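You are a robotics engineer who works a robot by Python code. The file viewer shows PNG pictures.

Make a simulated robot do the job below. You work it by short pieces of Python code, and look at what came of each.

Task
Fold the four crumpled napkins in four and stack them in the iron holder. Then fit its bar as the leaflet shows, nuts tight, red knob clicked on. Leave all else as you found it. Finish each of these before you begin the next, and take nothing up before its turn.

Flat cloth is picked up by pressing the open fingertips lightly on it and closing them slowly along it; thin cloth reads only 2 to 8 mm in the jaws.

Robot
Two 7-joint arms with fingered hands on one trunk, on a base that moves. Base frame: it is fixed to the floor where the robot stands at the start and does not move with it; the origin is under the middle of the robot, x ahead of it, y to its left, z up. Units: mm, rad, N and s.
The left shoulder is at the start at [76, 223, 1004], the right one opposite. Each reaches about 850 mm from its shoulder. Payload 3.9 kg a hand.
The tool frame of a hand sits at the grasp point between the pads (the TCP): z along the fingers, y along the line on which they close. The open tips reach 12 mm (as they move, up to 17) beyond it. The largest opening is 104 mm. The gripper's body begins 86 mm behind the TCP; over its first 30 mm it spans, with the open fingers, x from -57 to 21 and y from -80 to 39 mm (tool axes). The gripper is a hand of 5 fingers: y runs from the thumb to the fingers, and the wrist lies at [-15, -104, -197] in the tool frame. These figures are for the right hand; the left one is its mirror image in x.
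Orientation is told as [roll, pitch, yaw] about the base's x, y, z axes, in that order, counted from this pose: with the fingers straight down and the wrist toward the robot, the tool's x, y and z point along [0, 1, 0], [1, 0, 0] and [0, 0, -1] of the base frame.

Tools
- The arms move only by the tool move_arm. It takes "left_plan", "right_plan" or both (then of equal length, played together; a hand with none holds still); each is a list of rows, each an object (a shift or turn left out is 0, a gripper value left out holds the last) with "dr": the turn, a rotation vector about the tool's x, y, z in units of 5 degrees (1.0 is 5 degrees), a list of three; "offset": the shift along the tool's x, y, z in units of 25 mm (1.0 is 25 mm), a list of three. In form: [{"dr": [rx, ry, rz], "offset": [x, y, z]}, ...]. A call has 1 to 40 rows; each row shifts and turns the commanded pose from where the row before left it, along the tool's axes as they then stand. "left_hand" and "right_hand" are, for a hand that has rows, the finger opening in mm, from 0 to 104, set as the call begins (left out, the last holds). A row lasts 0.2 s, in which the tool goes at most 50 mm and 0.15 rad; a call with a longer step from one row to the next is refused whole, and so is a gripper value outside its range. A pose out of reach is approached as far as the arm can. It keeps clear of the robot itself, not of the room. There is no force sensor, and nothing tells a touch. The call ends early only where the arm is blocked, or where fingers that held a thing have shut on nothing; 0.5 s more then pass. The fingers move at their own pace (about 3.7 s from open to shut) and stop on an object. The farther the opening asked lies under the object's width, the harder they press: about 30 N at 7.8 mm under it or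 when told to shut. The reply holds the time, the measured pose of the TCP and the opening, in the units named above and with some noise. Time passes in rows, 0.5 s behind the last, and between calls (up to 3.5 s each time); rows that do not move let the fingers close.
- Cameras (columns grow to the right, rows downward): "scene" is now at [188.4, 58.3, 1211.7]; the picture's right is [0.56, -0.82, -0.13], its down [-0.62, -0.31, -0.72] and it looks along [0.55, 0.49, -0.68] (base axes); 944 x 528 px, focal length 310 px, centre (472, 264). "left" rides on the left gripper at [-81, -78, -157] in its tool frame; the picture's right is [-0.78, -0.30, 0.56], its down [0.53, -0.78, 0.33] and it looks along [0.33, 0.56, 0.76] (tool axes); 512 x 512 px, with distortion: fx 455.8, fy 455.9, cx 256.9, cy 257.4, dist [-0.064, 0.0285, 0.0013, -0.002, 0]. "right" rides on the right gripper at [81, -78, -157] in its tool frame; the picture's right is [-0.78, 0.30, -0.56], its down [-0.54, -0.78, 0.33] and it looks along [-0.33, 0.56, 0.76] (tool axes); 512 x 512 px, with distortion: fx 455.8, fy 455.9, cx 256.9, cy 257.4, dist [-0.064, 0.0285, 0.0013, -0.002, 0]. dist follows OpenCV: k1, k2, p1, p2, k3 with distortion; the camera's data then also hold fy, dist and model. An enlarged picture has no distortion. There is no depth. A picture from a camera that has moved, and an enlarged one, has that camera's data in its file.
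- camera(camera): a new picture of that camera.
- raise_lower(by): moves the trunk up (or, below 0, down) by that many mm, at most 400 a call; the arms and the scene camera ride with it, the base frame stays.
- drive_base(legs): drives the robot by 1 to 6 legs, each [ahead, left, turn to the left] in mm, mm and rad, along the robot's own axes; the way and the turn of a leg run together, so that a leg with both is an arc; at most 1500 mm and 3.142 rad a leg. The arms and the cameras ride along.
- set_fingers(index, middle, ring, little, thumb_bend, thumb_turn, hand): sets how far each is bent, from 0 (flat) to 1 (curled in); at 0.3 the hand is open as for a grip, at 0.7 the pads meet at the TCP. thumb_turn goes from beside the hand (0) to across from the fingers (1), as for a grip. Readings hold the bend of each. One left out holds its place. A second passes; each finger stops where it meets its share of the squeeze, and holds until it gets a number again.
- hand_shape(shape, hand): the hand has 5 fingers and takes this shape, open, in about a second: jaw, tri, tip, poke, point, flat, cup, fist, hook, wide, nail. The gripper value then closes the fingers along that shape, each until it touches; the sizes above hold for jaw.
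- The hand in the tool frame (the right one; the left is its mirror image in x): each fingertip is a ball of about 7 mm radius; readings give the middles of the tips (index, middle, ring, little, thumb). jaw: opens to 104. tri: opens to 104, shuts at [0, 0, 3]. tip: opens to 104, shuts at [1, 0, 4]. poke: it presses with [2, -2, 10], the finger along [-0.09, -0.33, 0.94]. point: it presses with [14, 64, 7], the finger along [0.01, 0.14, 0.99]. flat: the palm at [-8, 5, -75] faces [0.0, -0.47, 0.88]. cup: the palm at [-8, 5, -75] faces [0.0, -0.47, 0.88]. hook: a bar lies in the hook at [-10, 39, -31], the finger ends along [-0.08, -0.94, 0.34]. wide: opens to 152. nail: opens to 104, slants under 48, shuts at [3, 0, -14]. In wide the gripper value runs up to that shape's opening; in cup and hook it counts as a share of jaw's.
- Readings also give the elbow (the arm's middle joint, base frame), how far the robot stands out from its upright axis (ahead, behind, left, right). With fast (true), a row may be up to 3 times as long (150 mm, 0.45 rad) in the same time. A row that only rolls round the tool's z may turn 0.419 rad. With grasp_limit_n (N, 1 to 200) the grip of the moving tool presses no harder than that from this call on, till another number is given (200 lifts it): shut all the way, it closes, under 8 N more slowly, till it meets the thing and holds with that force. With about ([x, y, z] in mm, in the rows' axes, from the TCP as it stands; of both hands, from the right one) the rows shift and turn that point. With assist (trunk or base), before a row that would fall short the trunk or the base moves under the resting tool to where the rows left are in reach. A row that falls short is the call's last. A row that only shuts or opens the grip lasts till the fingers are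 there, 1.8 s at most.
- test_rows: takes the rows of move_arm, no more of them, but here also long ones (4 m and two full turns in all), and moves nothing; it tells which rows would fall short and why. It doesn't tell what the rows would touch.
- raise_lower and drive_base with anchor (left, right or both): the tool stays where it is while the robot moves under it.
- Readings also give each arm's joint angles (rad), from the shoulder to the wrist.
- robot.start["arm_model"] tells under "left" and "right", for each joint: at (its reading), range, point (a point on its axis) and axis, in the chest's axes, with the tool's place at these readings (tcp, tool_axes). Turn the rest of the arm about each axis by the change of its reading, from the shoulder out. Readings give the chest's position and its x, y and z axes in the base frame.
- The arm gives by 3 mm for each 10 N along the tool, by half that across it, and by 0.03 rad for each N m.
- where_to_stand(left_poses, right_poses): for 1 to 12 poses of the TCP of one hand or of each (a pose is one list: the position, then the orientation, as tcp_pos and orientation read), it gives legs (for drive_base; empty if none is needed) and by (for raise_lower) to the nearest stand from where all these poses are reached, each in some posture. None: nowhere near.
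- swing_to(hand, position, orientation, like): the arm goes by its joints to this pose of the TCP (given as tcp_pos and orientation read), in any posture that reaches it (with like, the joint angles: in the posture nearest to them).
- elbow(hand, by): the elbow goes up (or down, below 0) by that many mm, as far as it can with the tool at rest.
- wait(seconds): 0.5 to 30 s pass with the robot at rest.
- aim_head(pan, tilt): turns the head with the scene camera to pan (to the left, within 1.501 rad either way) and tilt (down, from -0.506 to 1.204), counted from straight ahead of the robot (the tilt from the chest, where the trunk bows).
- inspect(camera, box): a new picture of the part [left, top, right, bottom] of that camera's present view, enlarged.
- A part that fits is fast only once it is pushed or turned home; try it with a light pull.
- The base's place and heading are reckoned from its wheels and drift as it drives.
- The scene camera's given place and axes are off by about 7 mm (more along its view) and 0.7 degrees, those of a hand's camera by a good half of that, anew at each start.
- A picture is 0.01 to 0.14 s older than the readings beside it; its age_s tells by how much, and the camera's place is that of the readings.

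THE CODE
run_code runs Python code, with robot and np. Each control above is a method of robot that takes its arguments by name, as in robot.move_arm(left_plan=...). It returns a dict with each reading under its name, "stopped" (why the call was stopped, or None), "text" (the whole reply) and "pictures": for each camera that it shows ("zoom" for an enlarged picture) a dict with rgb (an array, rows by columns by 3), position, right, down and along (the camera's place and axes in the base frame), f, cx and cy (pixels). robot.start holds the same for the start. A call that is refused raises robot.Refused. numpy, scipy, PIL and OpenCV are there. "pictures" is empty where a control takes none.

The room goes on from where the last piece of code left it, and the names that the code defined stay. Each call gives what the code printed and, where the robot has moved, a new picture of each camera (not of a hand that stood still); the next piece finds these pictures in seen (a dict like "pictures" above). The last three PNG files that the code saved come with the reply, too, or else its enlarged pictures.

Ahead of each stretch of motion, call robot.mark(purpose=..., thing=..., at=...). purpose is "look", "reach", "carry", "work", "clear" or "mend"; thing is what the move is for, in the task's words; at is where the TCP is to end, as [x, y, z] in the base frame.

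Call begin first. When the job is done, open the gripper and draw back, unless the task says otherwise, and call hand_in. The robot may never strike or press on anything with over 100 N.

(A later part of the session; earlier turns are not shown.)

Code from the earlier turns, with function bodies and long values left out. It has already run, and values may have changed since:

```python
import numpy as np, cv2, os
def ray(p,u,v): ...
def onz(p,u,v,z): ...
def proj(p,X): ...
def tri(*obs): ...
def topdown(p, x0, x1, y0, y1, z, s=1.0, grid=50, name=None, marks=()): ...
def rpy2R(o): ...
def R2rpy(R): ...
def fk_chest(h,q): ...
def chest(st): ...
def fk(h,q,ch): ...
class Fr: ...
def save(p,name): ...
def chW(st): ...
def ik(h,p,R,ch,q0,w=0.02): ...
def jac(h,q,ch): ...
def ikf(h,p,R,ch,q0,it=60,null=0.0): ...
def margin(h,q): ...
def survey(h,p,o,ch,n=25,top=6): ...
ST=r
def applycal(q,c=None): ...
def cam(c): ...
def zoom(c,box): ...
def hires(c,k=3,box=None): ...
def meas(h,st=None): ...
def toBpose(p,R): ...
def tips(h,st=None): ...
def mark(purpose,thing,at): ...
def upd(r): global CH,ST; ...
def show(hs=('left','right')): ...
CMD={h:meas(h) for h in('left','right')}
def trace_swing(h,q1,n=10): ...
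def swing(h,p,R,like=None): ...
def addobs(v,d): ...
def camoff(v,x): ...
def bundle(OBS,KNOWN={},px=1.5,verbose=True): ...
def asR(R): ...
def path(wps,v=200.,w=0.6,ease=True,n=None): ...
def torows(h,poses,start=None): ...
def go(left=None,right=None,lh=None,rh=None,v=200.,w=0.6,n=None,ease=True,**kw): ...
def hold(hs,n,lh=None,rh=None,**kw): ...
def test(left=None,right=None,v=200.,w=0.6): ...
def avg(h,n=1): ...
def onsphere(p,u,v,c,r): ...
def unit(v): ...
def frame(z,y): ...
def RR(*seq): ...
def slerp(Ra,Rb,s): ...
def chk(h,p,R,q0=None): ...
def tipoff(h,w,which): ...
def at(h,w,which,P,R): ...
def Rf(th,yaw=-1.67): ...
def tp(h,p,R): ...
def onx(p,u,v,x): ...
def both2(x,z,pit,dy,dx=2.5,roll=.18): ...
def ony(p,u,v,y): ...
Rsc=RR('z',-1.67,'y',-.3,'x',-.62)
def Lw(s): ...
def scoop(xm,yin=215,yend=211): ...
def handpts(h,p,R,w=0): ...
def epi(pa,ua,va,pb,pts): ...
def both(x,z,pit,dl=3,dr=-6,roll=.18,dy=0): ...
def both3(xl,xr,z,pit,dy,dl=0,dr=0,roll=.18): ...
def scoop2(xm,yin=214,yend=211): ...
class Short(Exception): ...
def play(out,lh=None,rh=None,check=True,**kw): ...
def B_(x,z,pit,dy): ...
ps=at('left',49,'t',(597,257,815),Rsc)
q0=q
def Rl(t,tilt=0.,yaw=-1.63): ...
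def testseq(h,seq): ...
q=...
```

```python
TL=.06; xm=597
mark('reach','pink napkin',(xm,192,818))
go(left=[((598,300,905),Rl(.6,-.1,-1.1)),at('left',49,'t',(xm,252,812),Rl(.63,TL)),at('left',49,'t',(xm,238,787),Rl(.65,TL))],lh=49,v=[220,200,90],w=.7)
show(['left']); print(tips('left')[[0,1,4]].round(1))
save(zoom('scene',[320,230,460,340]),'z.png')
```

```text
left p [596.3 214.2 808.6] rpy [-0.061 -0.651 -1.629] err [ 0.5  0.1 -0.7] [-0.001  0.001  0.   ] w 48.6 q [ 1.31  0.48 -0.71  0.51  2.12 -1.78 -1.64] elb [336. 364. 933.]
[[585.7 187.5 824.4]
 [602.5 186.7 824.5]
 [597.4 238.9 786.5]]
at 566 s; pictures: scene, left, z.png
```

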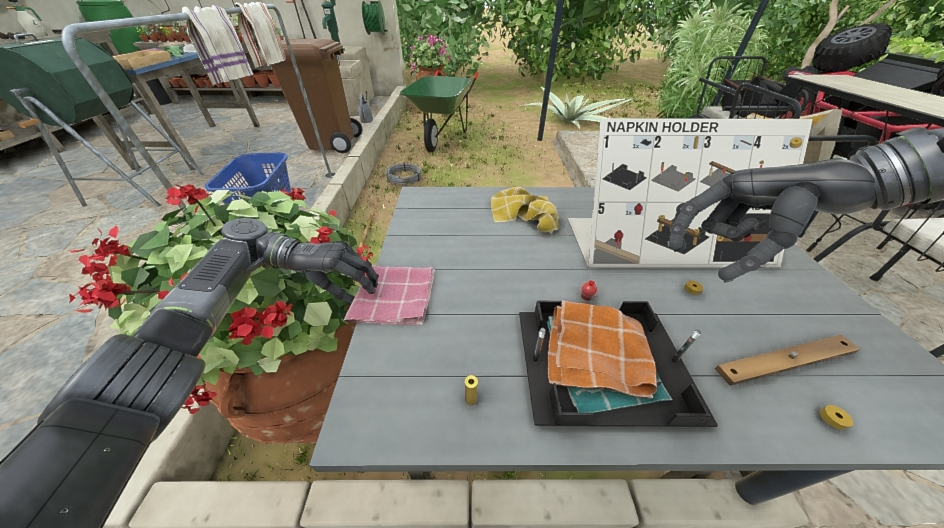

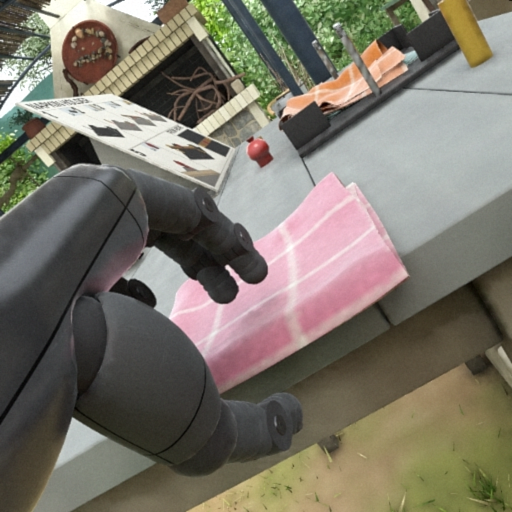

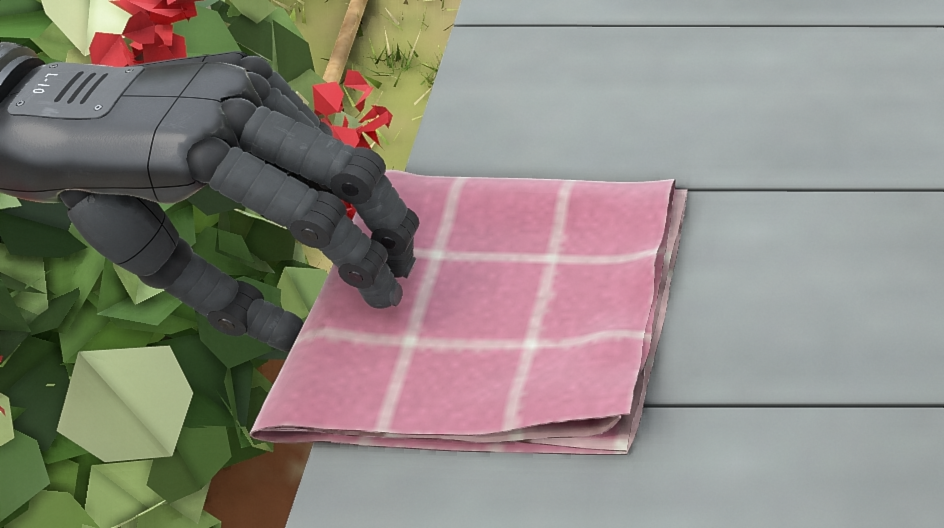

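```python
def scoop4(xm,TL=.06,yaw=-1.63,dy=0):
    go(left=[at('left',49,'t',(xm,214,787),Rl(.68,TL,yaw))],n=2)
    z0=zoom('left',[160,200,436,476]); save(z0,'l0.png')
    S=[(41.7,.66,214,787.5),(36.1,.64,214,788.5),(30.5,.58,214,791.5),(24.9,.44,214,799),(19.3,.30,213,806),(13.7,.17,210,812),(8.1,.12,205+dy,815),(4,.12,201.5+dy,817),(4,.12,201.5+dy,818)]
    rows=[at('left',w,'t',(xm,y,z),Rl(t,TL,yaw)) for w,t,y,z in S]
    play({'left':rows},lh=0,grasp_limit_n=12)
    if ST['left_width']>10: hold(['left'],1)
    print(ST['left_width'],tips('left')[[0,1,4]].round(1))
scoop4(xm)
save(zoom('scene',[320,230,460,340]),'z.png'); save(zoom('left',[160,200,436,476]),'l1.png')
```

```text
0.0 [[585.7 189.5 819.2]
 [603.9 187.5 817.8]
 [596.9 204.2 817.1]]
at 569 s; pictures: scene, left, l0.png, z.png, l1.png
```

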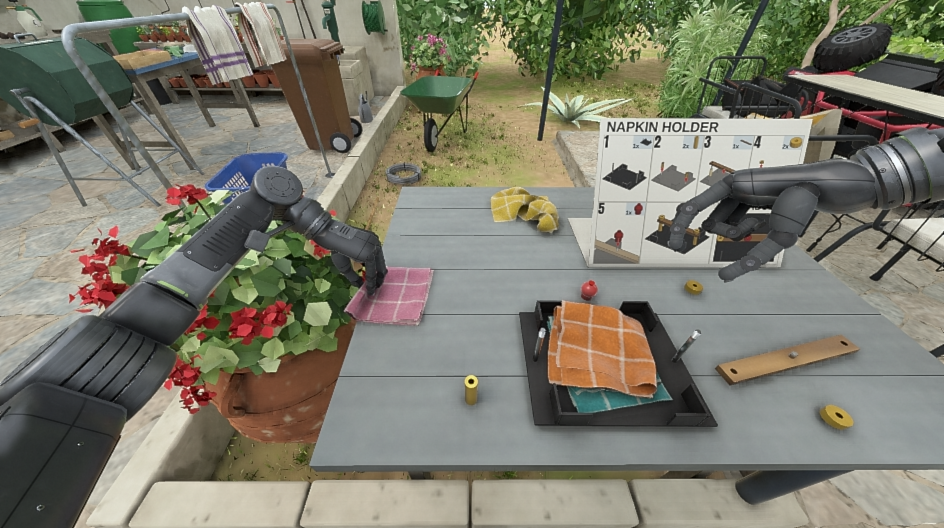

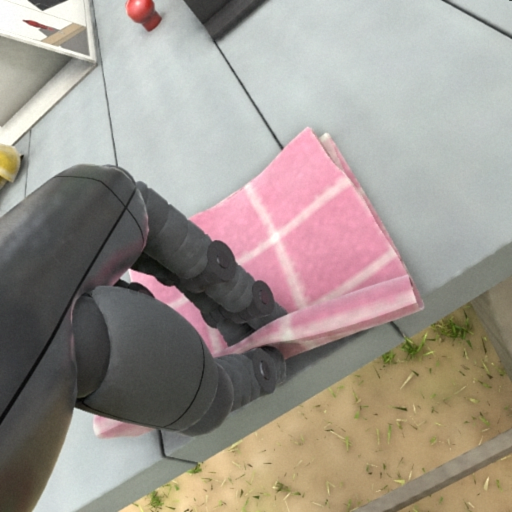

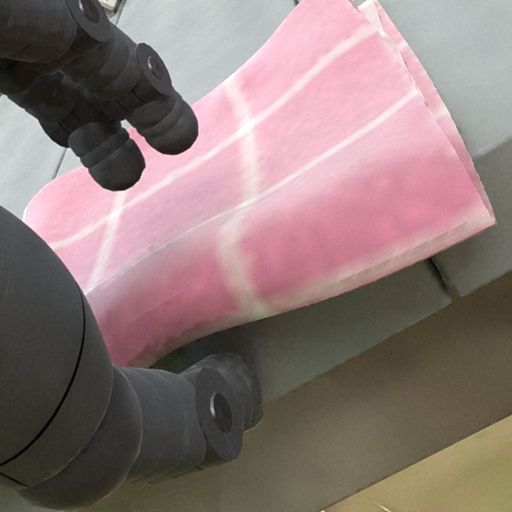

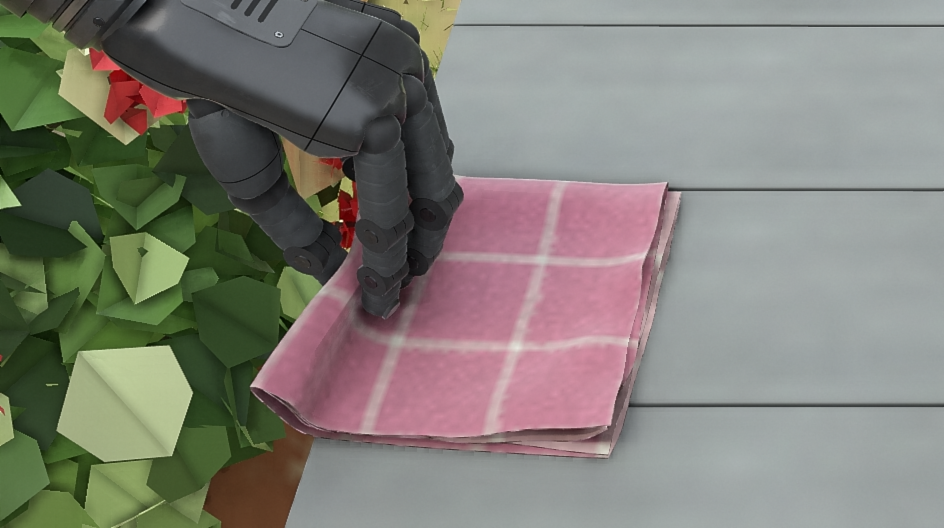

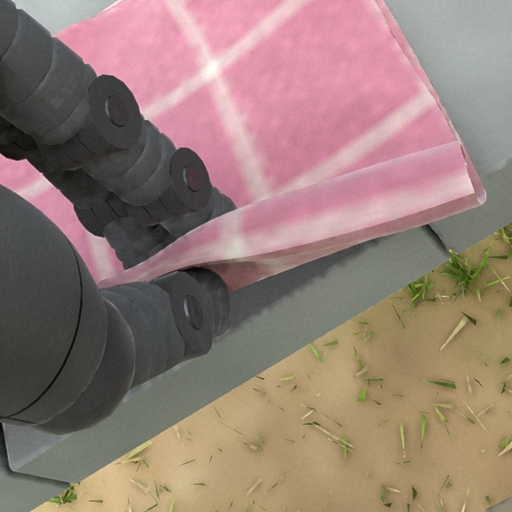

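```python
mark('carry','pink napkin',(513,-226,866))
go(left=[((597,188,850),Rl(.1,TL)),((597,160,910),Rl(.05,TL))],v=140)
show(['left'])
save(zoom('scene',[320,190,480,340]),'z.png')
```

```text
left p [597.  159.4 910.1] rpy [-0.061 -0.047 -1.629] err [ 0.  -0.6  0.1] [0.003 0.001 0.001] w 0.0 q [ 1.58  0.49 -0.95  1.    1.8  -1.69 -1.06] elb [ 355.  362. 1006.]
at 571 s; pictures: scene, left, z.png
```

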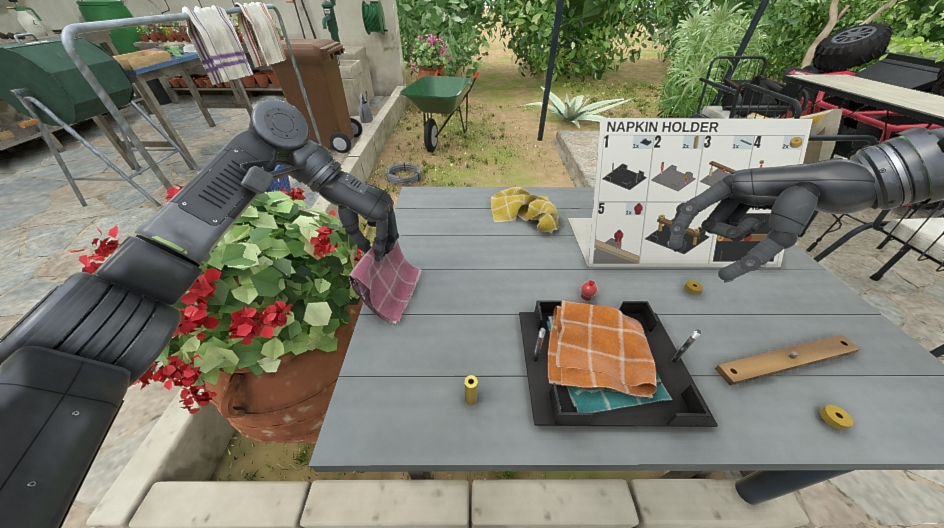

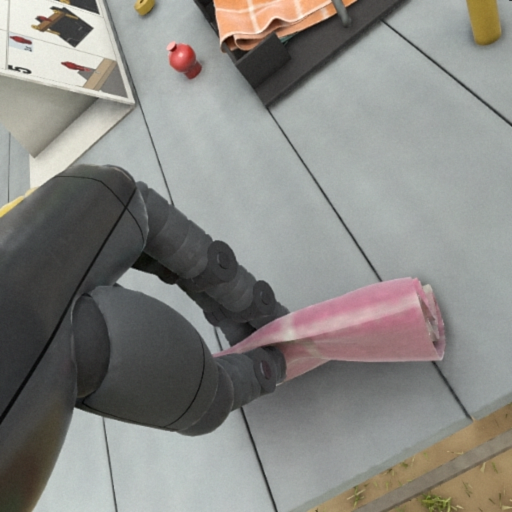

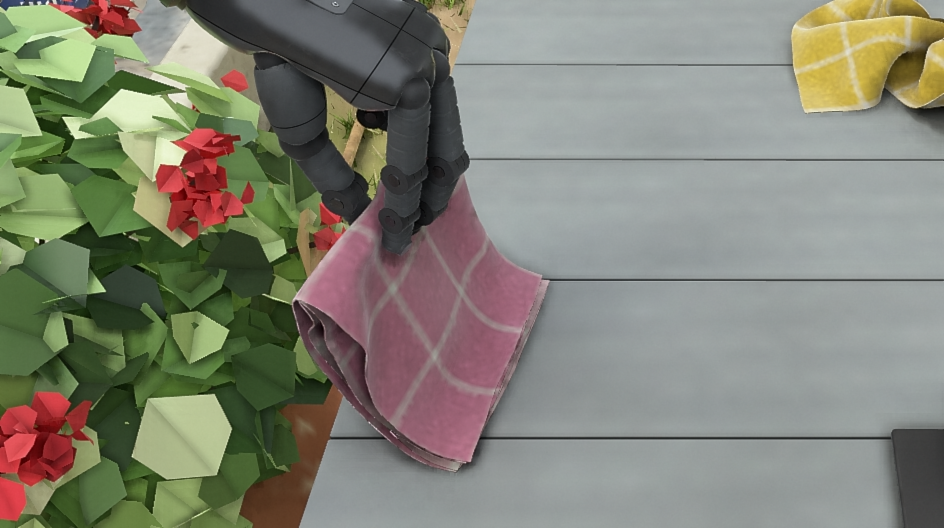

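```python
Rw2=RR('x',.95,'z',.35); pw2=(410,-470,1020)
chk('right',pw2,Rw2)
L=[((590,120,985),Rl(.0,TL,-1.55)),((530,10,1040),RR('x',-.08,'y',0,'z',-.9)),((440,-140,1048),RR('x',-.13,'y',.1,'z',-.35)),((392,-222,1030),RR('x',-.17,'y',.2))]
Rr=[((445,-330,1030),slerp(CMD['right'][1],Rw2,.3)),((425,-430,1025),slerp(CMD['right'][1],Rw2,.75)),(pw2,Rw2),(pw2,Rw2)]
go(left=L,right=Rr,v=170,w=.55)
show()
save(zoom('scene',[480,150,740,440]),'z.png')
```

```text
right [ 410 -470 1020] [ 1.73  1.51 -1.28  1.2   2.55 -1.63 -0.15] e 0.0 0.000 m 0.31 elb [  99. -551. 1048.] wr [ 370. -665. 1123.]
left p [ 392.1 -222.3 1030. ] rpy [-0.171  0.197  0.001] err [ 0.1 -0.3 -0. ] [-0.001 -0.003  0.001] w 0.0 q [ 2.31 -0.22 -1.49  1.37  1.65 -1.51  1.7 ] elb [ 327.  131. 1213.]
right p [ 411.6 -469.4 1019.6] rpy [ 0.953 -0.002  0.352] err [ 1.6  0.6 -0.4] [ 0.004 -0.001  0.002] w 43.9 q [ 2.24  1.51 -1.83  1.2   2.6  -1.61 -0.18] elb [  97. -548. 1058.]
at 575 s; pictures: scene, right, left, z.png
```

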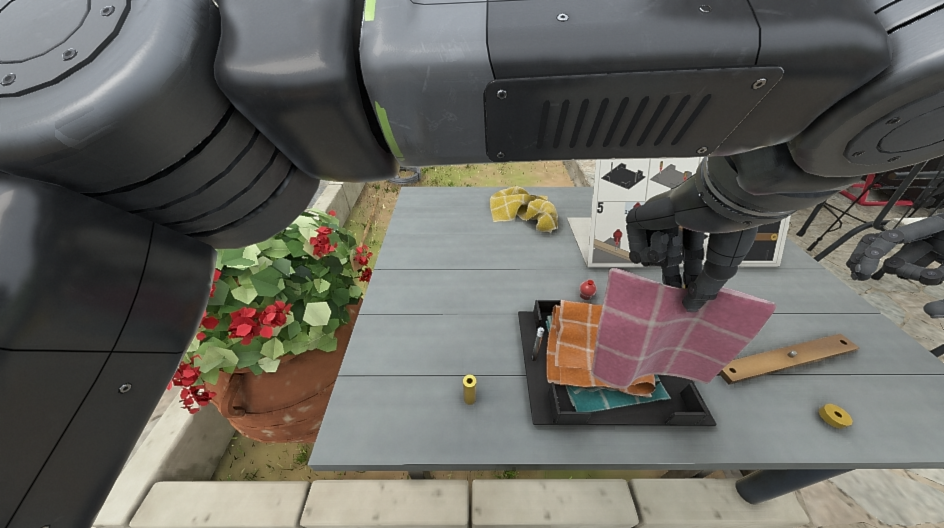

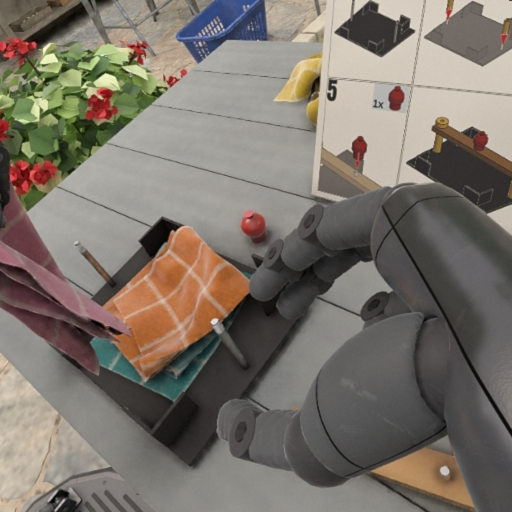

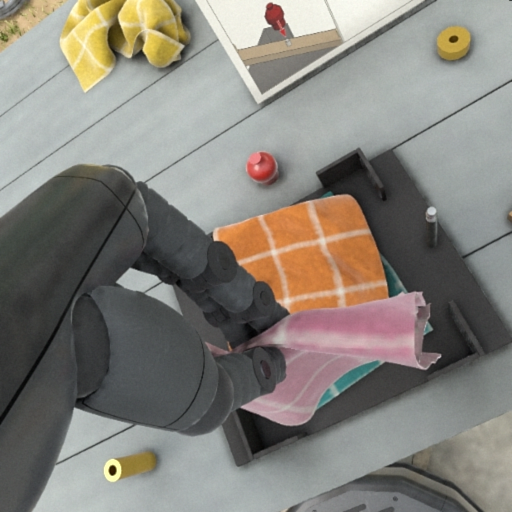

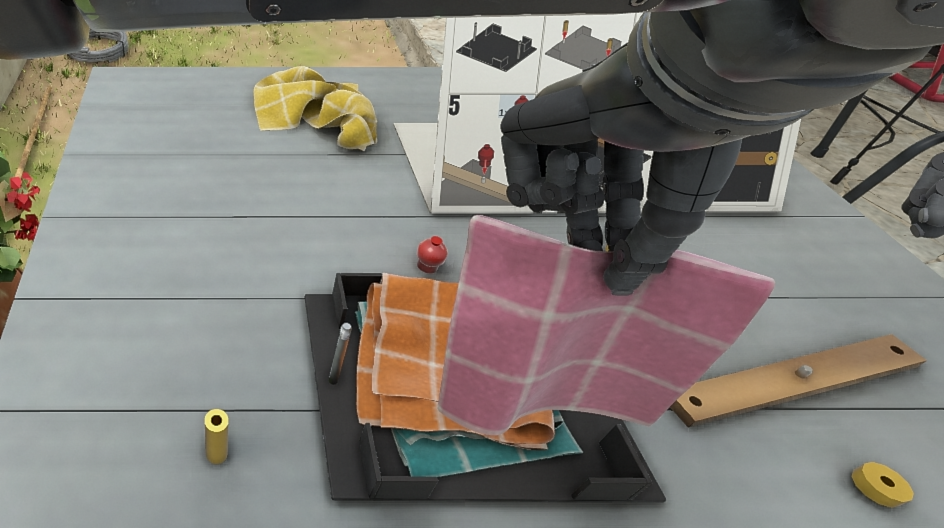

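```python
zs=zoom('scene',[560,250,800,410]); save(zs,'z.png')
zr=zoom('right',[0,180,220,400]); save(zr,'r.png')
zl=zoom('left',[200,240,460,500]); save(zl,'l.png')
```

```text
at 577 s; pictures: z.png, r.png, l.png
```

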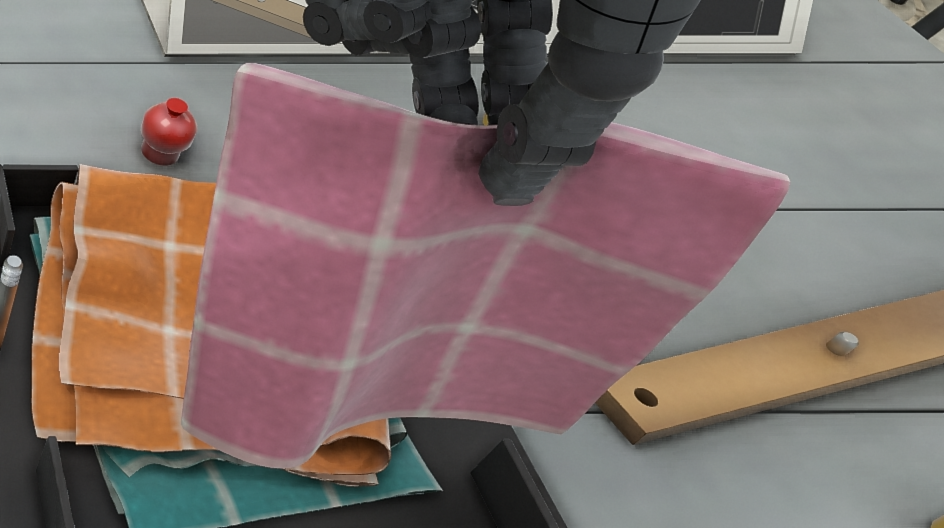

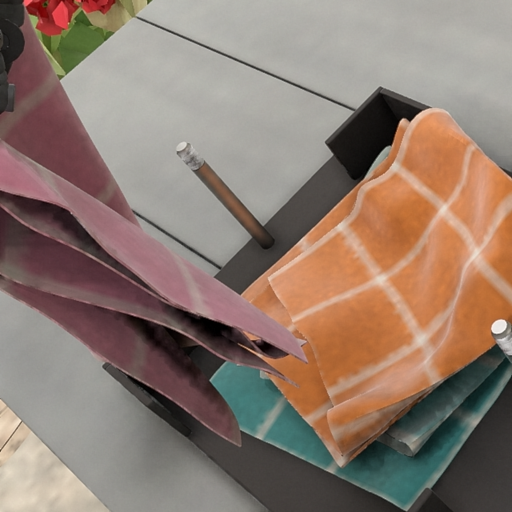

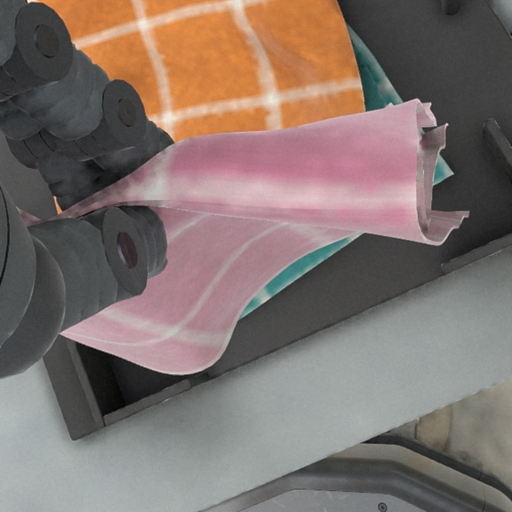

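```python
print('LR near',tri((zs,562,432),(zr,240,446),(zl,469,213)))
print('LR far',tri((zr,306,361),(zl,430,103)))
print('stripeR',tri((zs,422,415),(zl,245,312)))
print('stripeL',tri((zs,322,440),(zl,218,342)))
print('bulge',tri((zs,280,467),(zl,180,374)))
print('LL',tri((zs,182,425),(zl,60,333)))
print('TR',tri((zs,788,180),(zl,418,190)))
for x in (385,400,415): print(x,'TL',onx(zs,245,65,x).round(),'LL',onx(zs,182,425,x).round())
# orange surface
print('orange NL',tri((zs,60,382),(zr,268,277)))
print('orange NR',tri((zs,390,470),(zr,340,466)))
```

```text
LR near (array([ 363.323, -292.872,  904.311]), [0.3, 0.2, 0.4])
LR far (array([ 398.195, -298.636,  913.518]), [0.2, 0.2])
stripeR (array([ 357.968, -222.16 ,  935.531]), [5.5, 5.5])
stripeL (array([ 358.454, -201.549,  908.415]), [0.9, 0.9])
bulge (array([ 352.678, -184.627,  903.366]), [2.9, 2.9])
LL (array([ 375.649, -152.296,  903.309]), [9.8, 9.8])
TR (array([ 362.164, -280.31 , 1047.029]), [1.1, 1.1])
385 TL [ 385. -136. 1067.] LL [ 385. -170.  867.]
400 TL [ 400. -145. 1053.] LL [ 400. -182.  839.]
415 TL [ 415. -154. 1039.] LL [ 415. -194.  810.]
orange NL (array([ 432.758, -138.966,  817.137]), [0.1, 0.1])
orange NR (array([ 382.986, -269.351,  829.779]), [1.5, 1.5])
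at 577 s; pictures: none, as the robot has not moved
```

```python
L=[((398,-223,975),RR('x',-.15,'y',.18)),((412,-223,948),RR('x',-.15,'y',.2)),((450,-223,924),RR('x',-.17,'y',.27)),((484,-223,896),RR('x',-.2,'y',.35))]
L2=[((508,-223,870),RR('x',-.22,'y',.42))]
L3=[((524,-221,878),RR('x',-.24,'y',.42)),((528,-205,925),RR('x',-.3,'y',.35))]
testseq('left',L+L2+L3)
go(left=L,v=[130,90,90,90])
show(['left'])
zs=zoom('scene',[500,270,740,430]); save(zs,'z.png')
zr=zoom('right',[40,180,300,440]); save(zr,'r.png')
```

```text
every row is in reach
left fingertips at the last pose, as now bent (base frame): [[617.0, 591.0, 923.0], [613.0, 606.0, 918.0], [621.0, 647.0, 978.0], [618.0, 660.0, 980.0], [602.0, 599.0, 926.0]]
left p [ 484.1 -223.3  895.4] rpy [-0.199  0.347  0.003] err [ 0.1 -0.3 -0.6] [ 0.001 -0.003  0.003] w 0.0 q [ 1.96 -0.24 -1.62  1.13  1.52 -1.35  1.49] elb [ 368.  126. 1107.]
at 580 s; pictures: scene, left, z.png, r.png
```

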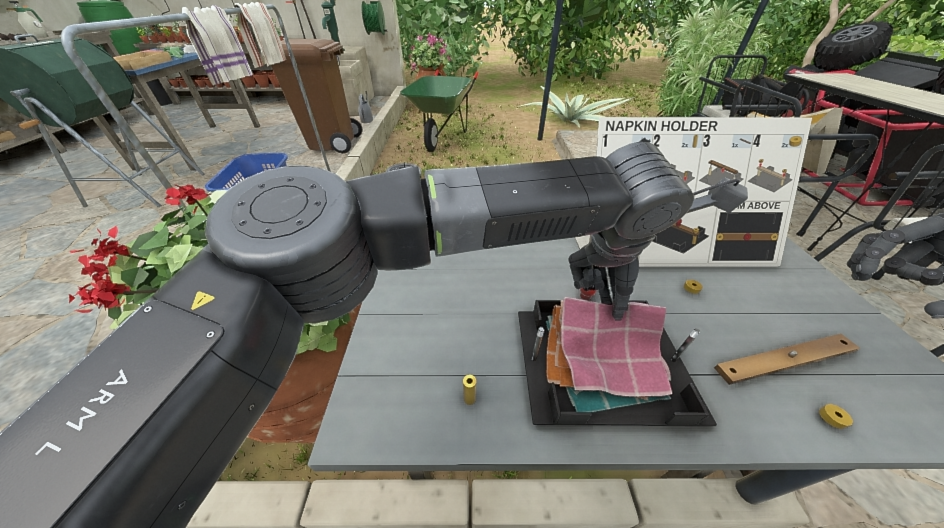

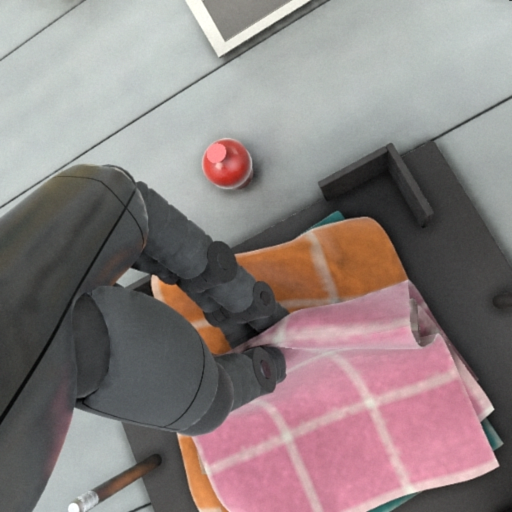

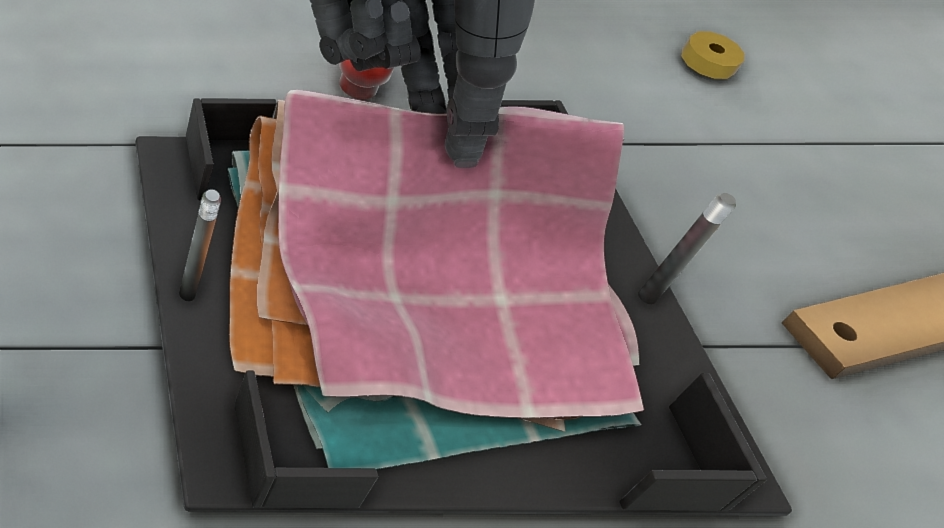

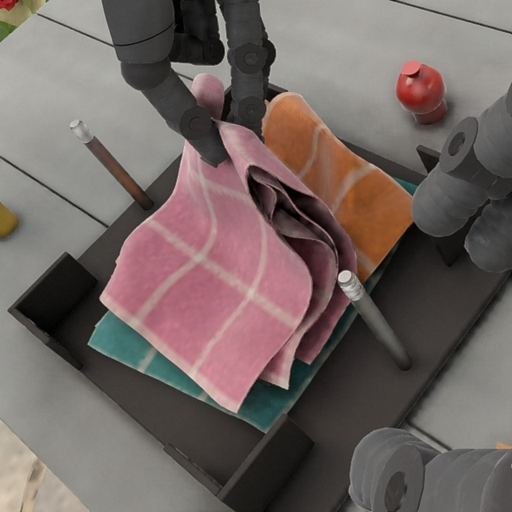

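```python
print('NR top',tri((zs,643,410),(zr,237,413)))
print('NR bot',tri((zs,639,364),(zr,312,364)))
print('NL top',tri((zs,323,394),(zr,100,299)))
go(left=[((499,-222,884),RR('x',-.21,'y',.39)),((511,-222,873),RR('x',-.22,'y',.42))],v=70)
zs=zoom('scene',[500,270,740,430]); save(zs,'z.png')
zr=zoom('right',[40,180,300,440]); save(zr,'r.png')
```

```text
NR top (array([ 382.375, -291.13 ,  830.155]), [0.3, 0.3])
NR bot (array([ 415.235, -304.782,  821.783]), [7.4, 7.4])
NL top (array([ 387.74 , -157.424,  826.78 ]), [2.1, 2.1])
at 583 s; pictures: scene, left, z.png, r.png
```

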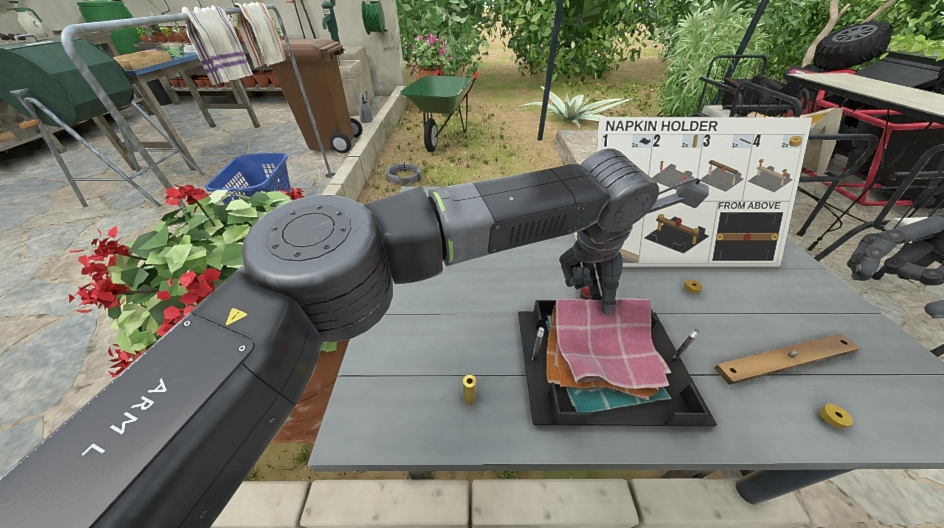

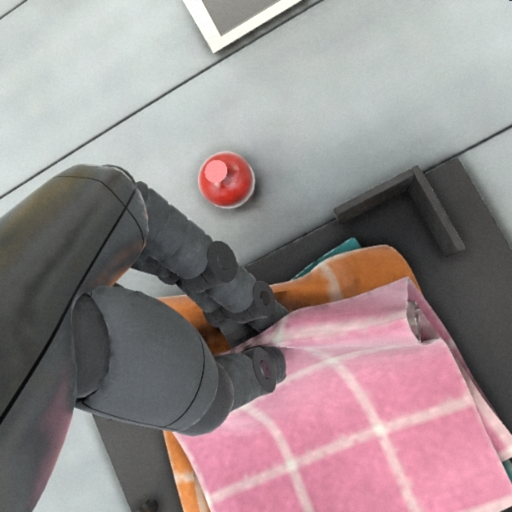

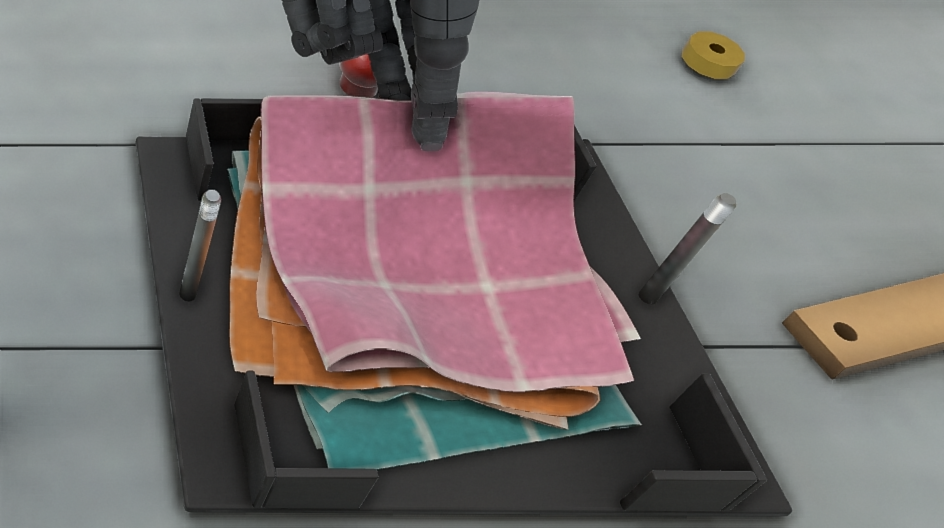

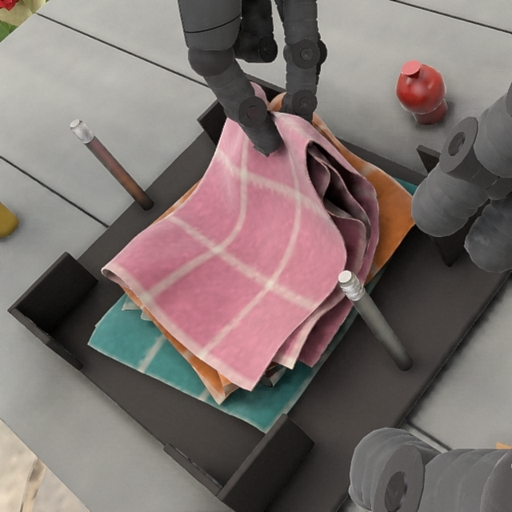

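```python
mark('clear','pink napkin',(528,-205,925))
go(left=[((511,-222,869),None)],lh=22,n=4,ease=False)
go(left=[((524,-221,880),RR('x',-.24,'y',.42)),((528,-205,925),RR('x',-.3,'y',.35))],v=70)
zs=zoom('scene',[500,270,740,430]); save(zs,'z.png')
zr=zoom('right',[40,180,300,440]); save(zr,'r.png')
```

```text
at 586 s; pictures: scene, left, z.png, r.png
```

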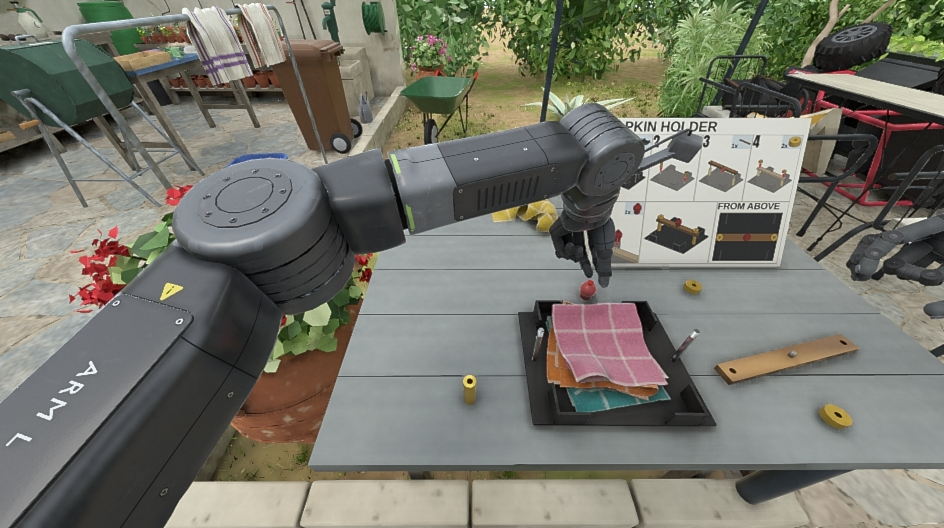

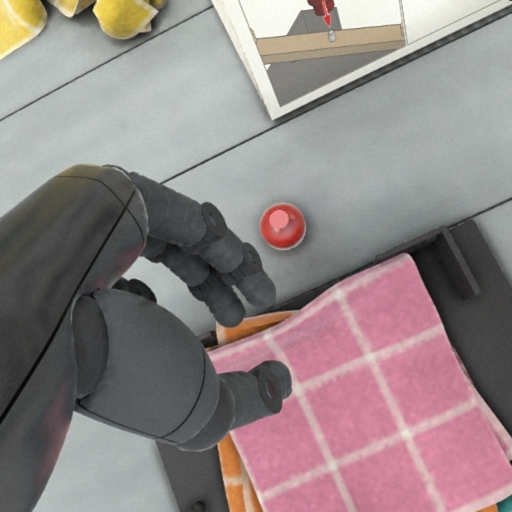

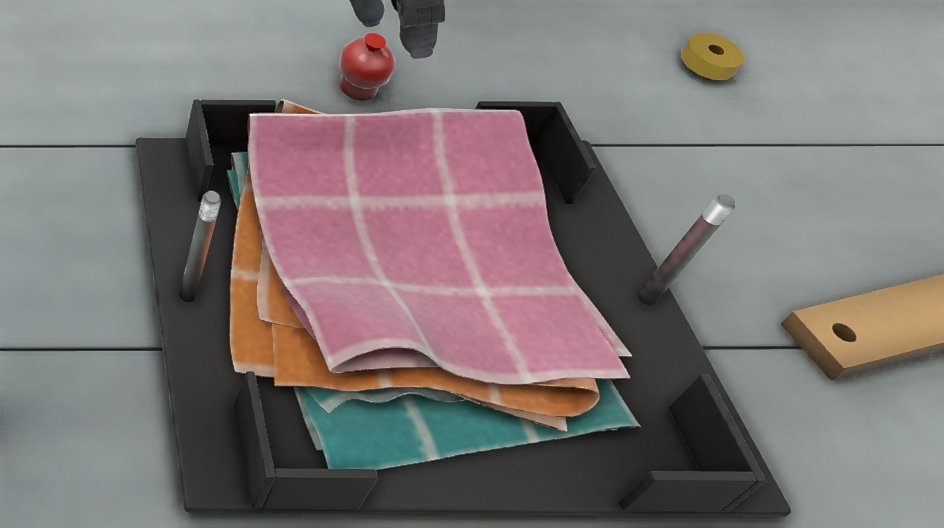

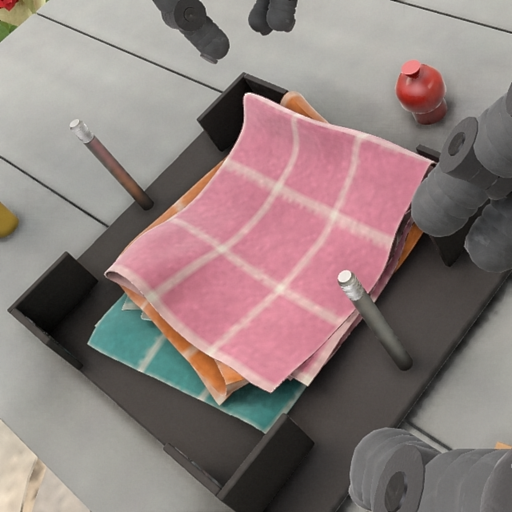

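```python
print('pink FL',tri((zs,250,116),(zr,245,94)),'FR',tri((zs,520,112),(zr,437,165)),'NR',tri((zs,629,377),(zr,272,392)),'NL',tri((zs,331,371),(zr,105,272)))
print('cross',tri((zs,486,292),(zr,280,290)),tri((zs,385,283),(zr,221,250)),tri((zs,355,202),(zr,278,188)),tri((zs,451,199),(zr,335,216)))
mark('clear','pink napkin',(600,70,1010))
go(left=[((545,-110,985),RR('x',-.25,'y',.1,'z',-.25)),((600,70,1010),RR('x',-.15,'y',-.25,'z',-.6))],v=220,w=.7)
zs=zoom('scene',[480,175,580,245]); save(zs,'z.png')
```

```text
pink FL (array([ 531.778, -148.708,  846.768]), [0.0, 0.0]) FR (array([ 541.648, -297.007,  839.637]), [0.1, 0.1]) NR (array([ 400.095, -295.834,  825.183]), [0.2, 0.2]) NL (array([ 397.041, -159.549,  837.431]), [1.3, 1.3])
cross (array([ 445.821, -251.146,  818.546]), [0.0, 0.0]) (array([ 446.845, -201.625,  823.545]), [0.4, 0.4]) (array([ 495.79 , -200.528,  821.565]), [0.1, 0.1]) (array([ 496.494, -250.097,  822.796]), [0.4, 0.4])
at 588 s; pictures: scene, left, z.png
```

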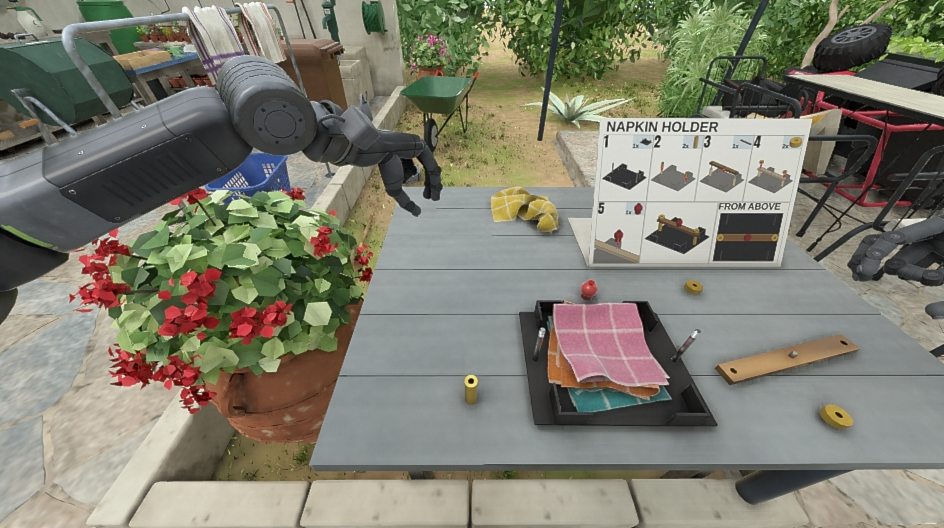

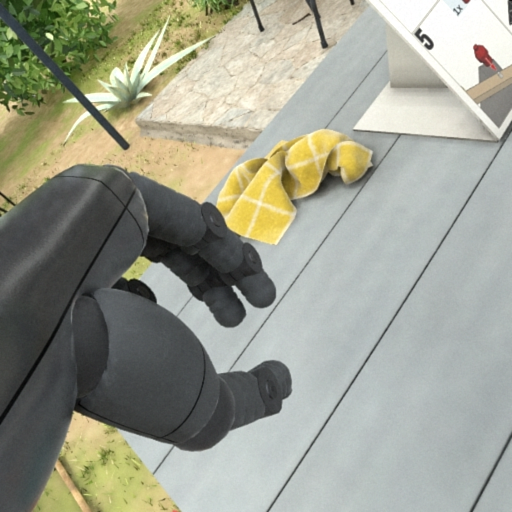

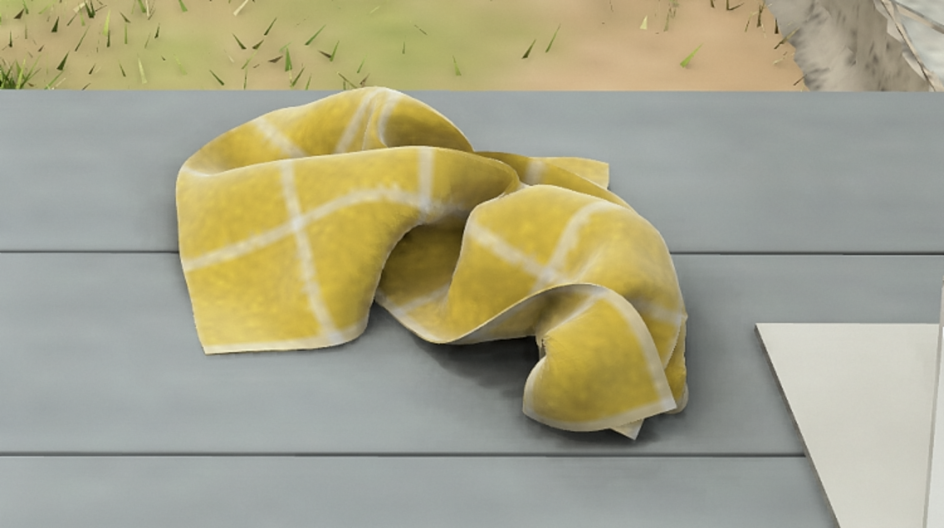

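```python
zl=zoom('left',[280,105,385,210]); save(zl,'l.png')
zs2=zoom('scene',[520,195,575,240]); save(zs2,'z2.png')
zl2=zoom('left',[200,100,390,290]); save(zl2,'l2.png')
```

```text
at 588 s; pictures: l.png, z2.png, l2.png
```

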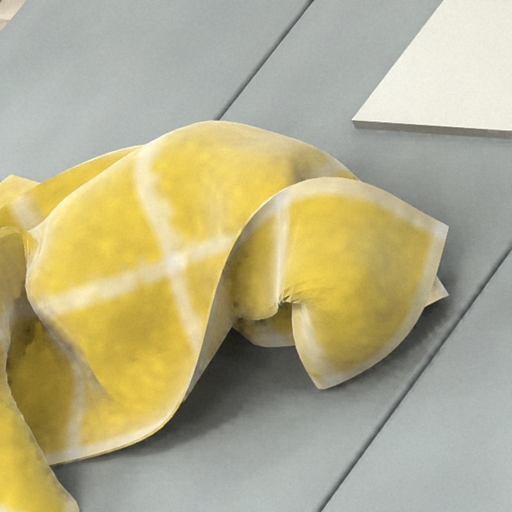

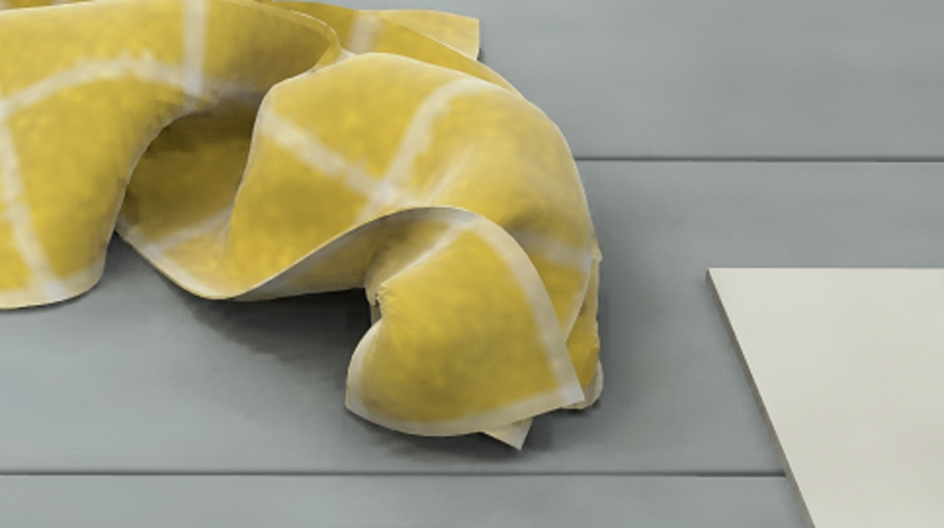

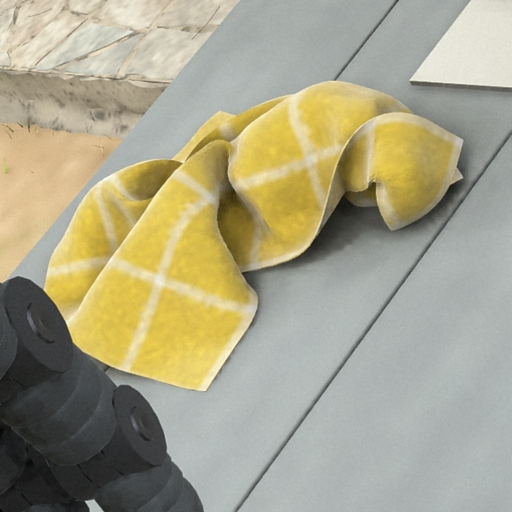

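```python
A=tri((zs2,584,400),(zl,449,227)); B=tri((zs2,520,448),(zl,449,295)); print('upper',A,'lower',B)
print('edge low-left',tri((zs2,346,404),(zl,320,389)))
print('stripe end top',tri((zs2,468,222),(zl,286,197)))
print('tuck',tri((zs2,378,296),(zl,284,302)))
print('cross',tri((zs2,383,193),(zl,175,264)))
for (u,v) in [(560,330),(530,262),(500,228),(430,208)]:
    print((u,v),epi(zs2,u,v,zl,[(449,227),(420,210),(390,192),(360,181),(330,177),(300,182),(275,195),(250,218),(235,245)]))
for (u,v) in [(540,412),(490,428),(440,436),(390,429)]:
    print((u,v),epi(zs2,u,v,zl,[(449,227),(440,260),(428,298),(410,332),(385,357),(350,377),(320,389)]))
```

```text
upper (array([ 806.455, -215.877,  813.346]), [0.7, 0.7]) lower (array([ 802.152, -203.211,  803.691]), [0.5, 0.5])
edge low-left (array([ 819.669, -169.278,  802.241]), [0.4, 0.4])
stripe end top (array([ 822.463, -188.727,  847.015]), [0.8, 0.8])
tuck (array([ 819.679, -171.98 ,  829.906]), [0.4, 0.4])
cross (array([ 863.432, -180.32 ,  827.649]), [0.4, 0.4])
(560, 330) (array([ 806.454, -207.414,  830.256]), 0.0, (408, 203))
(530, 262) (array([ 809.824, -199.272,  844.667]), 0.0, (357, 181))
(500, 228) (array([ 809.744, -191.678,  852.831]), 0.0, (327, 178))
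(430, 208) (array([ 776.777, -167.798,  878.46 ]), 0.0, (342, 179))
(540, 412) (array([ 805.059, -206.557,  810.46 ]), 0.0, (438, 266))
(490, 428) (array([ 804.429, -196.542,  806.673]), 0.0, (424, 306))
(440, 436) (array([ 809.139, -187.689,  801.135]), 0.0, (396, 346))
(390, 429) (array([ 819.963, -179.85 ,  795.605]), 0.5, (352, 376))
at 588 s; pictures: none, as the robot has not moved
```

```python
sc=cam('scene'); lf=cam('left')
print('leaflet BL',tri((sc,587,266),(lf,499,140)))
for v in (230,200,170):
    u=587+(601-587)*(266-v)/(266-119)
    print(epi(sc,u,v,lf,[(499,140),(366,0),(233,-140)]))
for (ro,pi,ya) in [(-.3,-.55,0),(-.2,-.55,-.15),(-.3,-.5,-.15)]:
    Rg=RR('x',ro,'y',pi,'z',ya)
    p,_=at('right',16,'f',(815,-203,826),Rg)
    print(ro,pi,ya,p.round(),'thumb',(p+Rg@tipoff('right',16,'t')).round(1),'i',(p+Rg@tipoff('right',16,'i')).round(1),'m',(p+Rg@tipoff('right',16,'m')).round(1)); q=chk('right',p,Rg); print(handpts('right',p,Rg,16))
    testseq('right',[((480,-300,1030),RR('x',.4,'y',-.1,'z',.1)),((620,-160,990),RR('x',-.1,'y',-.4,'z',ya)),((790,-195,900),Rg),(p+[0,-15,0],Rg),(p,Rg)])
```

```text
leaflet BL (array([ 675.034, -255.11 ,  810.188]), [0.9, 0.9])
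(array([ 718.556, -258.121,  875.183]), 1.7, (446, 84))
(array([ 747.81 , -257.557,  927.588]), 0.9, (406, 42))
(array([ 781.237, -259.681,  979.765]), 0.8, (359, -7))
-0.3 -0.55 0 [ 800. -202.  821.] thumb [ 788.5 -202.9  810.3] i [ 816.3 -194.7  823.8] m [ 813.7 -211.1  828.1]
right [ 800. -202.  821.] [ 1.49  0.38 -1.46  1.05  0.14 -0.93  1.17] e 0.0 0.000 m 0.78 elb [ 363. -328.  966.] wr [ 611. -158.  931.]
{'backI': array([ 794., -156.,  906.]), 'backI2': array([ 779., -148.,  931.]), 'backL': array([ 782., -231.,  926.]), 'pipI': array([ 818., -172.,  877.]), 'pipM': array([ 813., -205.,  885.]), 'dipI': array([ 822., -182.,  846.]), 'ring': array([ 803., -219.,  896.]), 'little': array([ 792., -237.,  902.]), 'thumb': array([ 728., -184.,  844.]), 'thenar': array([ 693., -158.,  862.]), 'cam': array([668., -78., 888.]), 'wrist': array([ 611., -158.,  931.])}
every row is in reach
right fingertips at the last pose, as now bent (base frame): [[907.0, 670.0, 832.0], [908.0, 653.0, 836.0], [845.0, 643.0, 870.0], [841.0, 633.0, 877.0], [857.0, 652.0, 804.0]]
-0.2 -0.55 -0.15 [ 801. -200.  821.] thumb [ 788.8 -198.9  810.3] i [ 817.2 -194.7  824.5] m [ 812.9 -211.1  827.4]
right [ 801. -200.  821.] [ 1.5   0.34 -1.46  1.01  0.16 -0.99  1.27] e 0.0 0.000 m 0.75 elb [ 367. -318.  969.] wr [ 615. -147.  934.]
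{'backI': array([ 798., -162.,  910.]), 'backI2': array([ 784., -153.,  935.]), 'backL': array([ 778., -236.,  923.]), 'pipI': array([ 820., -177.,  879.]), 'pipM': array([ 812., -210.,  885.]), 'dipI': array([ 824., -185.,  848.]), 'ring': array([ 800., -224.,  895.]), 'little': array([ 788., -241.,  899.]), 'thumb': array([ 730., -177.,  846.]), 'thenar': array([ 698., -150.,  866.]), 'cam': array([680., -70., 898.]), 'wrist': array([ 615., -147.,  934.])}
every row is in reach
right fingertips at the last pose, as now bent (base frame): [[908.0, 668.0, 832.0], [907.0, 651.0, 835.0], [844.0, 644.0, 869.0], [840.0, 635.0, 876.0], [857.0, 658.0, 804.0]]
-0.3 -0.5 -0.15 [ 801. -200.  822.] thumb [ 788.1 -198.8  811.7] i [ 817.5 -195.   823.7] m [ 812.6 -210.9  828.1]
right [ 801. -200.  822.] [ 1.53  0.27 -1.49  0.92  0.21 -1.06  1.19] e 0.0 0.000 m 0.68 elb [ 374. -295.  977.] wr [ 625. -129.  941.]
{'backI': array([ 805., -154.,  907.]), 'backI2': array([ 793., -144.,  933.]), 'backL': array([ 783., -226.,  928.]), 'pipI': array([ 825., -173.,  876.]), 'pipM': array([ 815., -205.,  885.]), 'dipI': array([ 826., -184.,  845.]), 'ring': array([ 804., -218.,  897.]), 'little': array([ 791., -233.,  903.]), 'thumb': array([ 733., -172.,  849.]), 'thenar': array([ 703., -141.,  868.]), 'cam': array([692., -58., 895.]), 'wrist': array([ 626., -129.,  941.])}
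every row is in reach
right fingertips at the last pose, as now bent (base frame): [[909.0, 668.0, 831.0], [907.0, 651.0, 835.0], [846.0, 651.0, 873.0], [841.0, 642.0, 880.0], [856.0, 658.0, 806.0]]
at 588 s; pictures: scene
```

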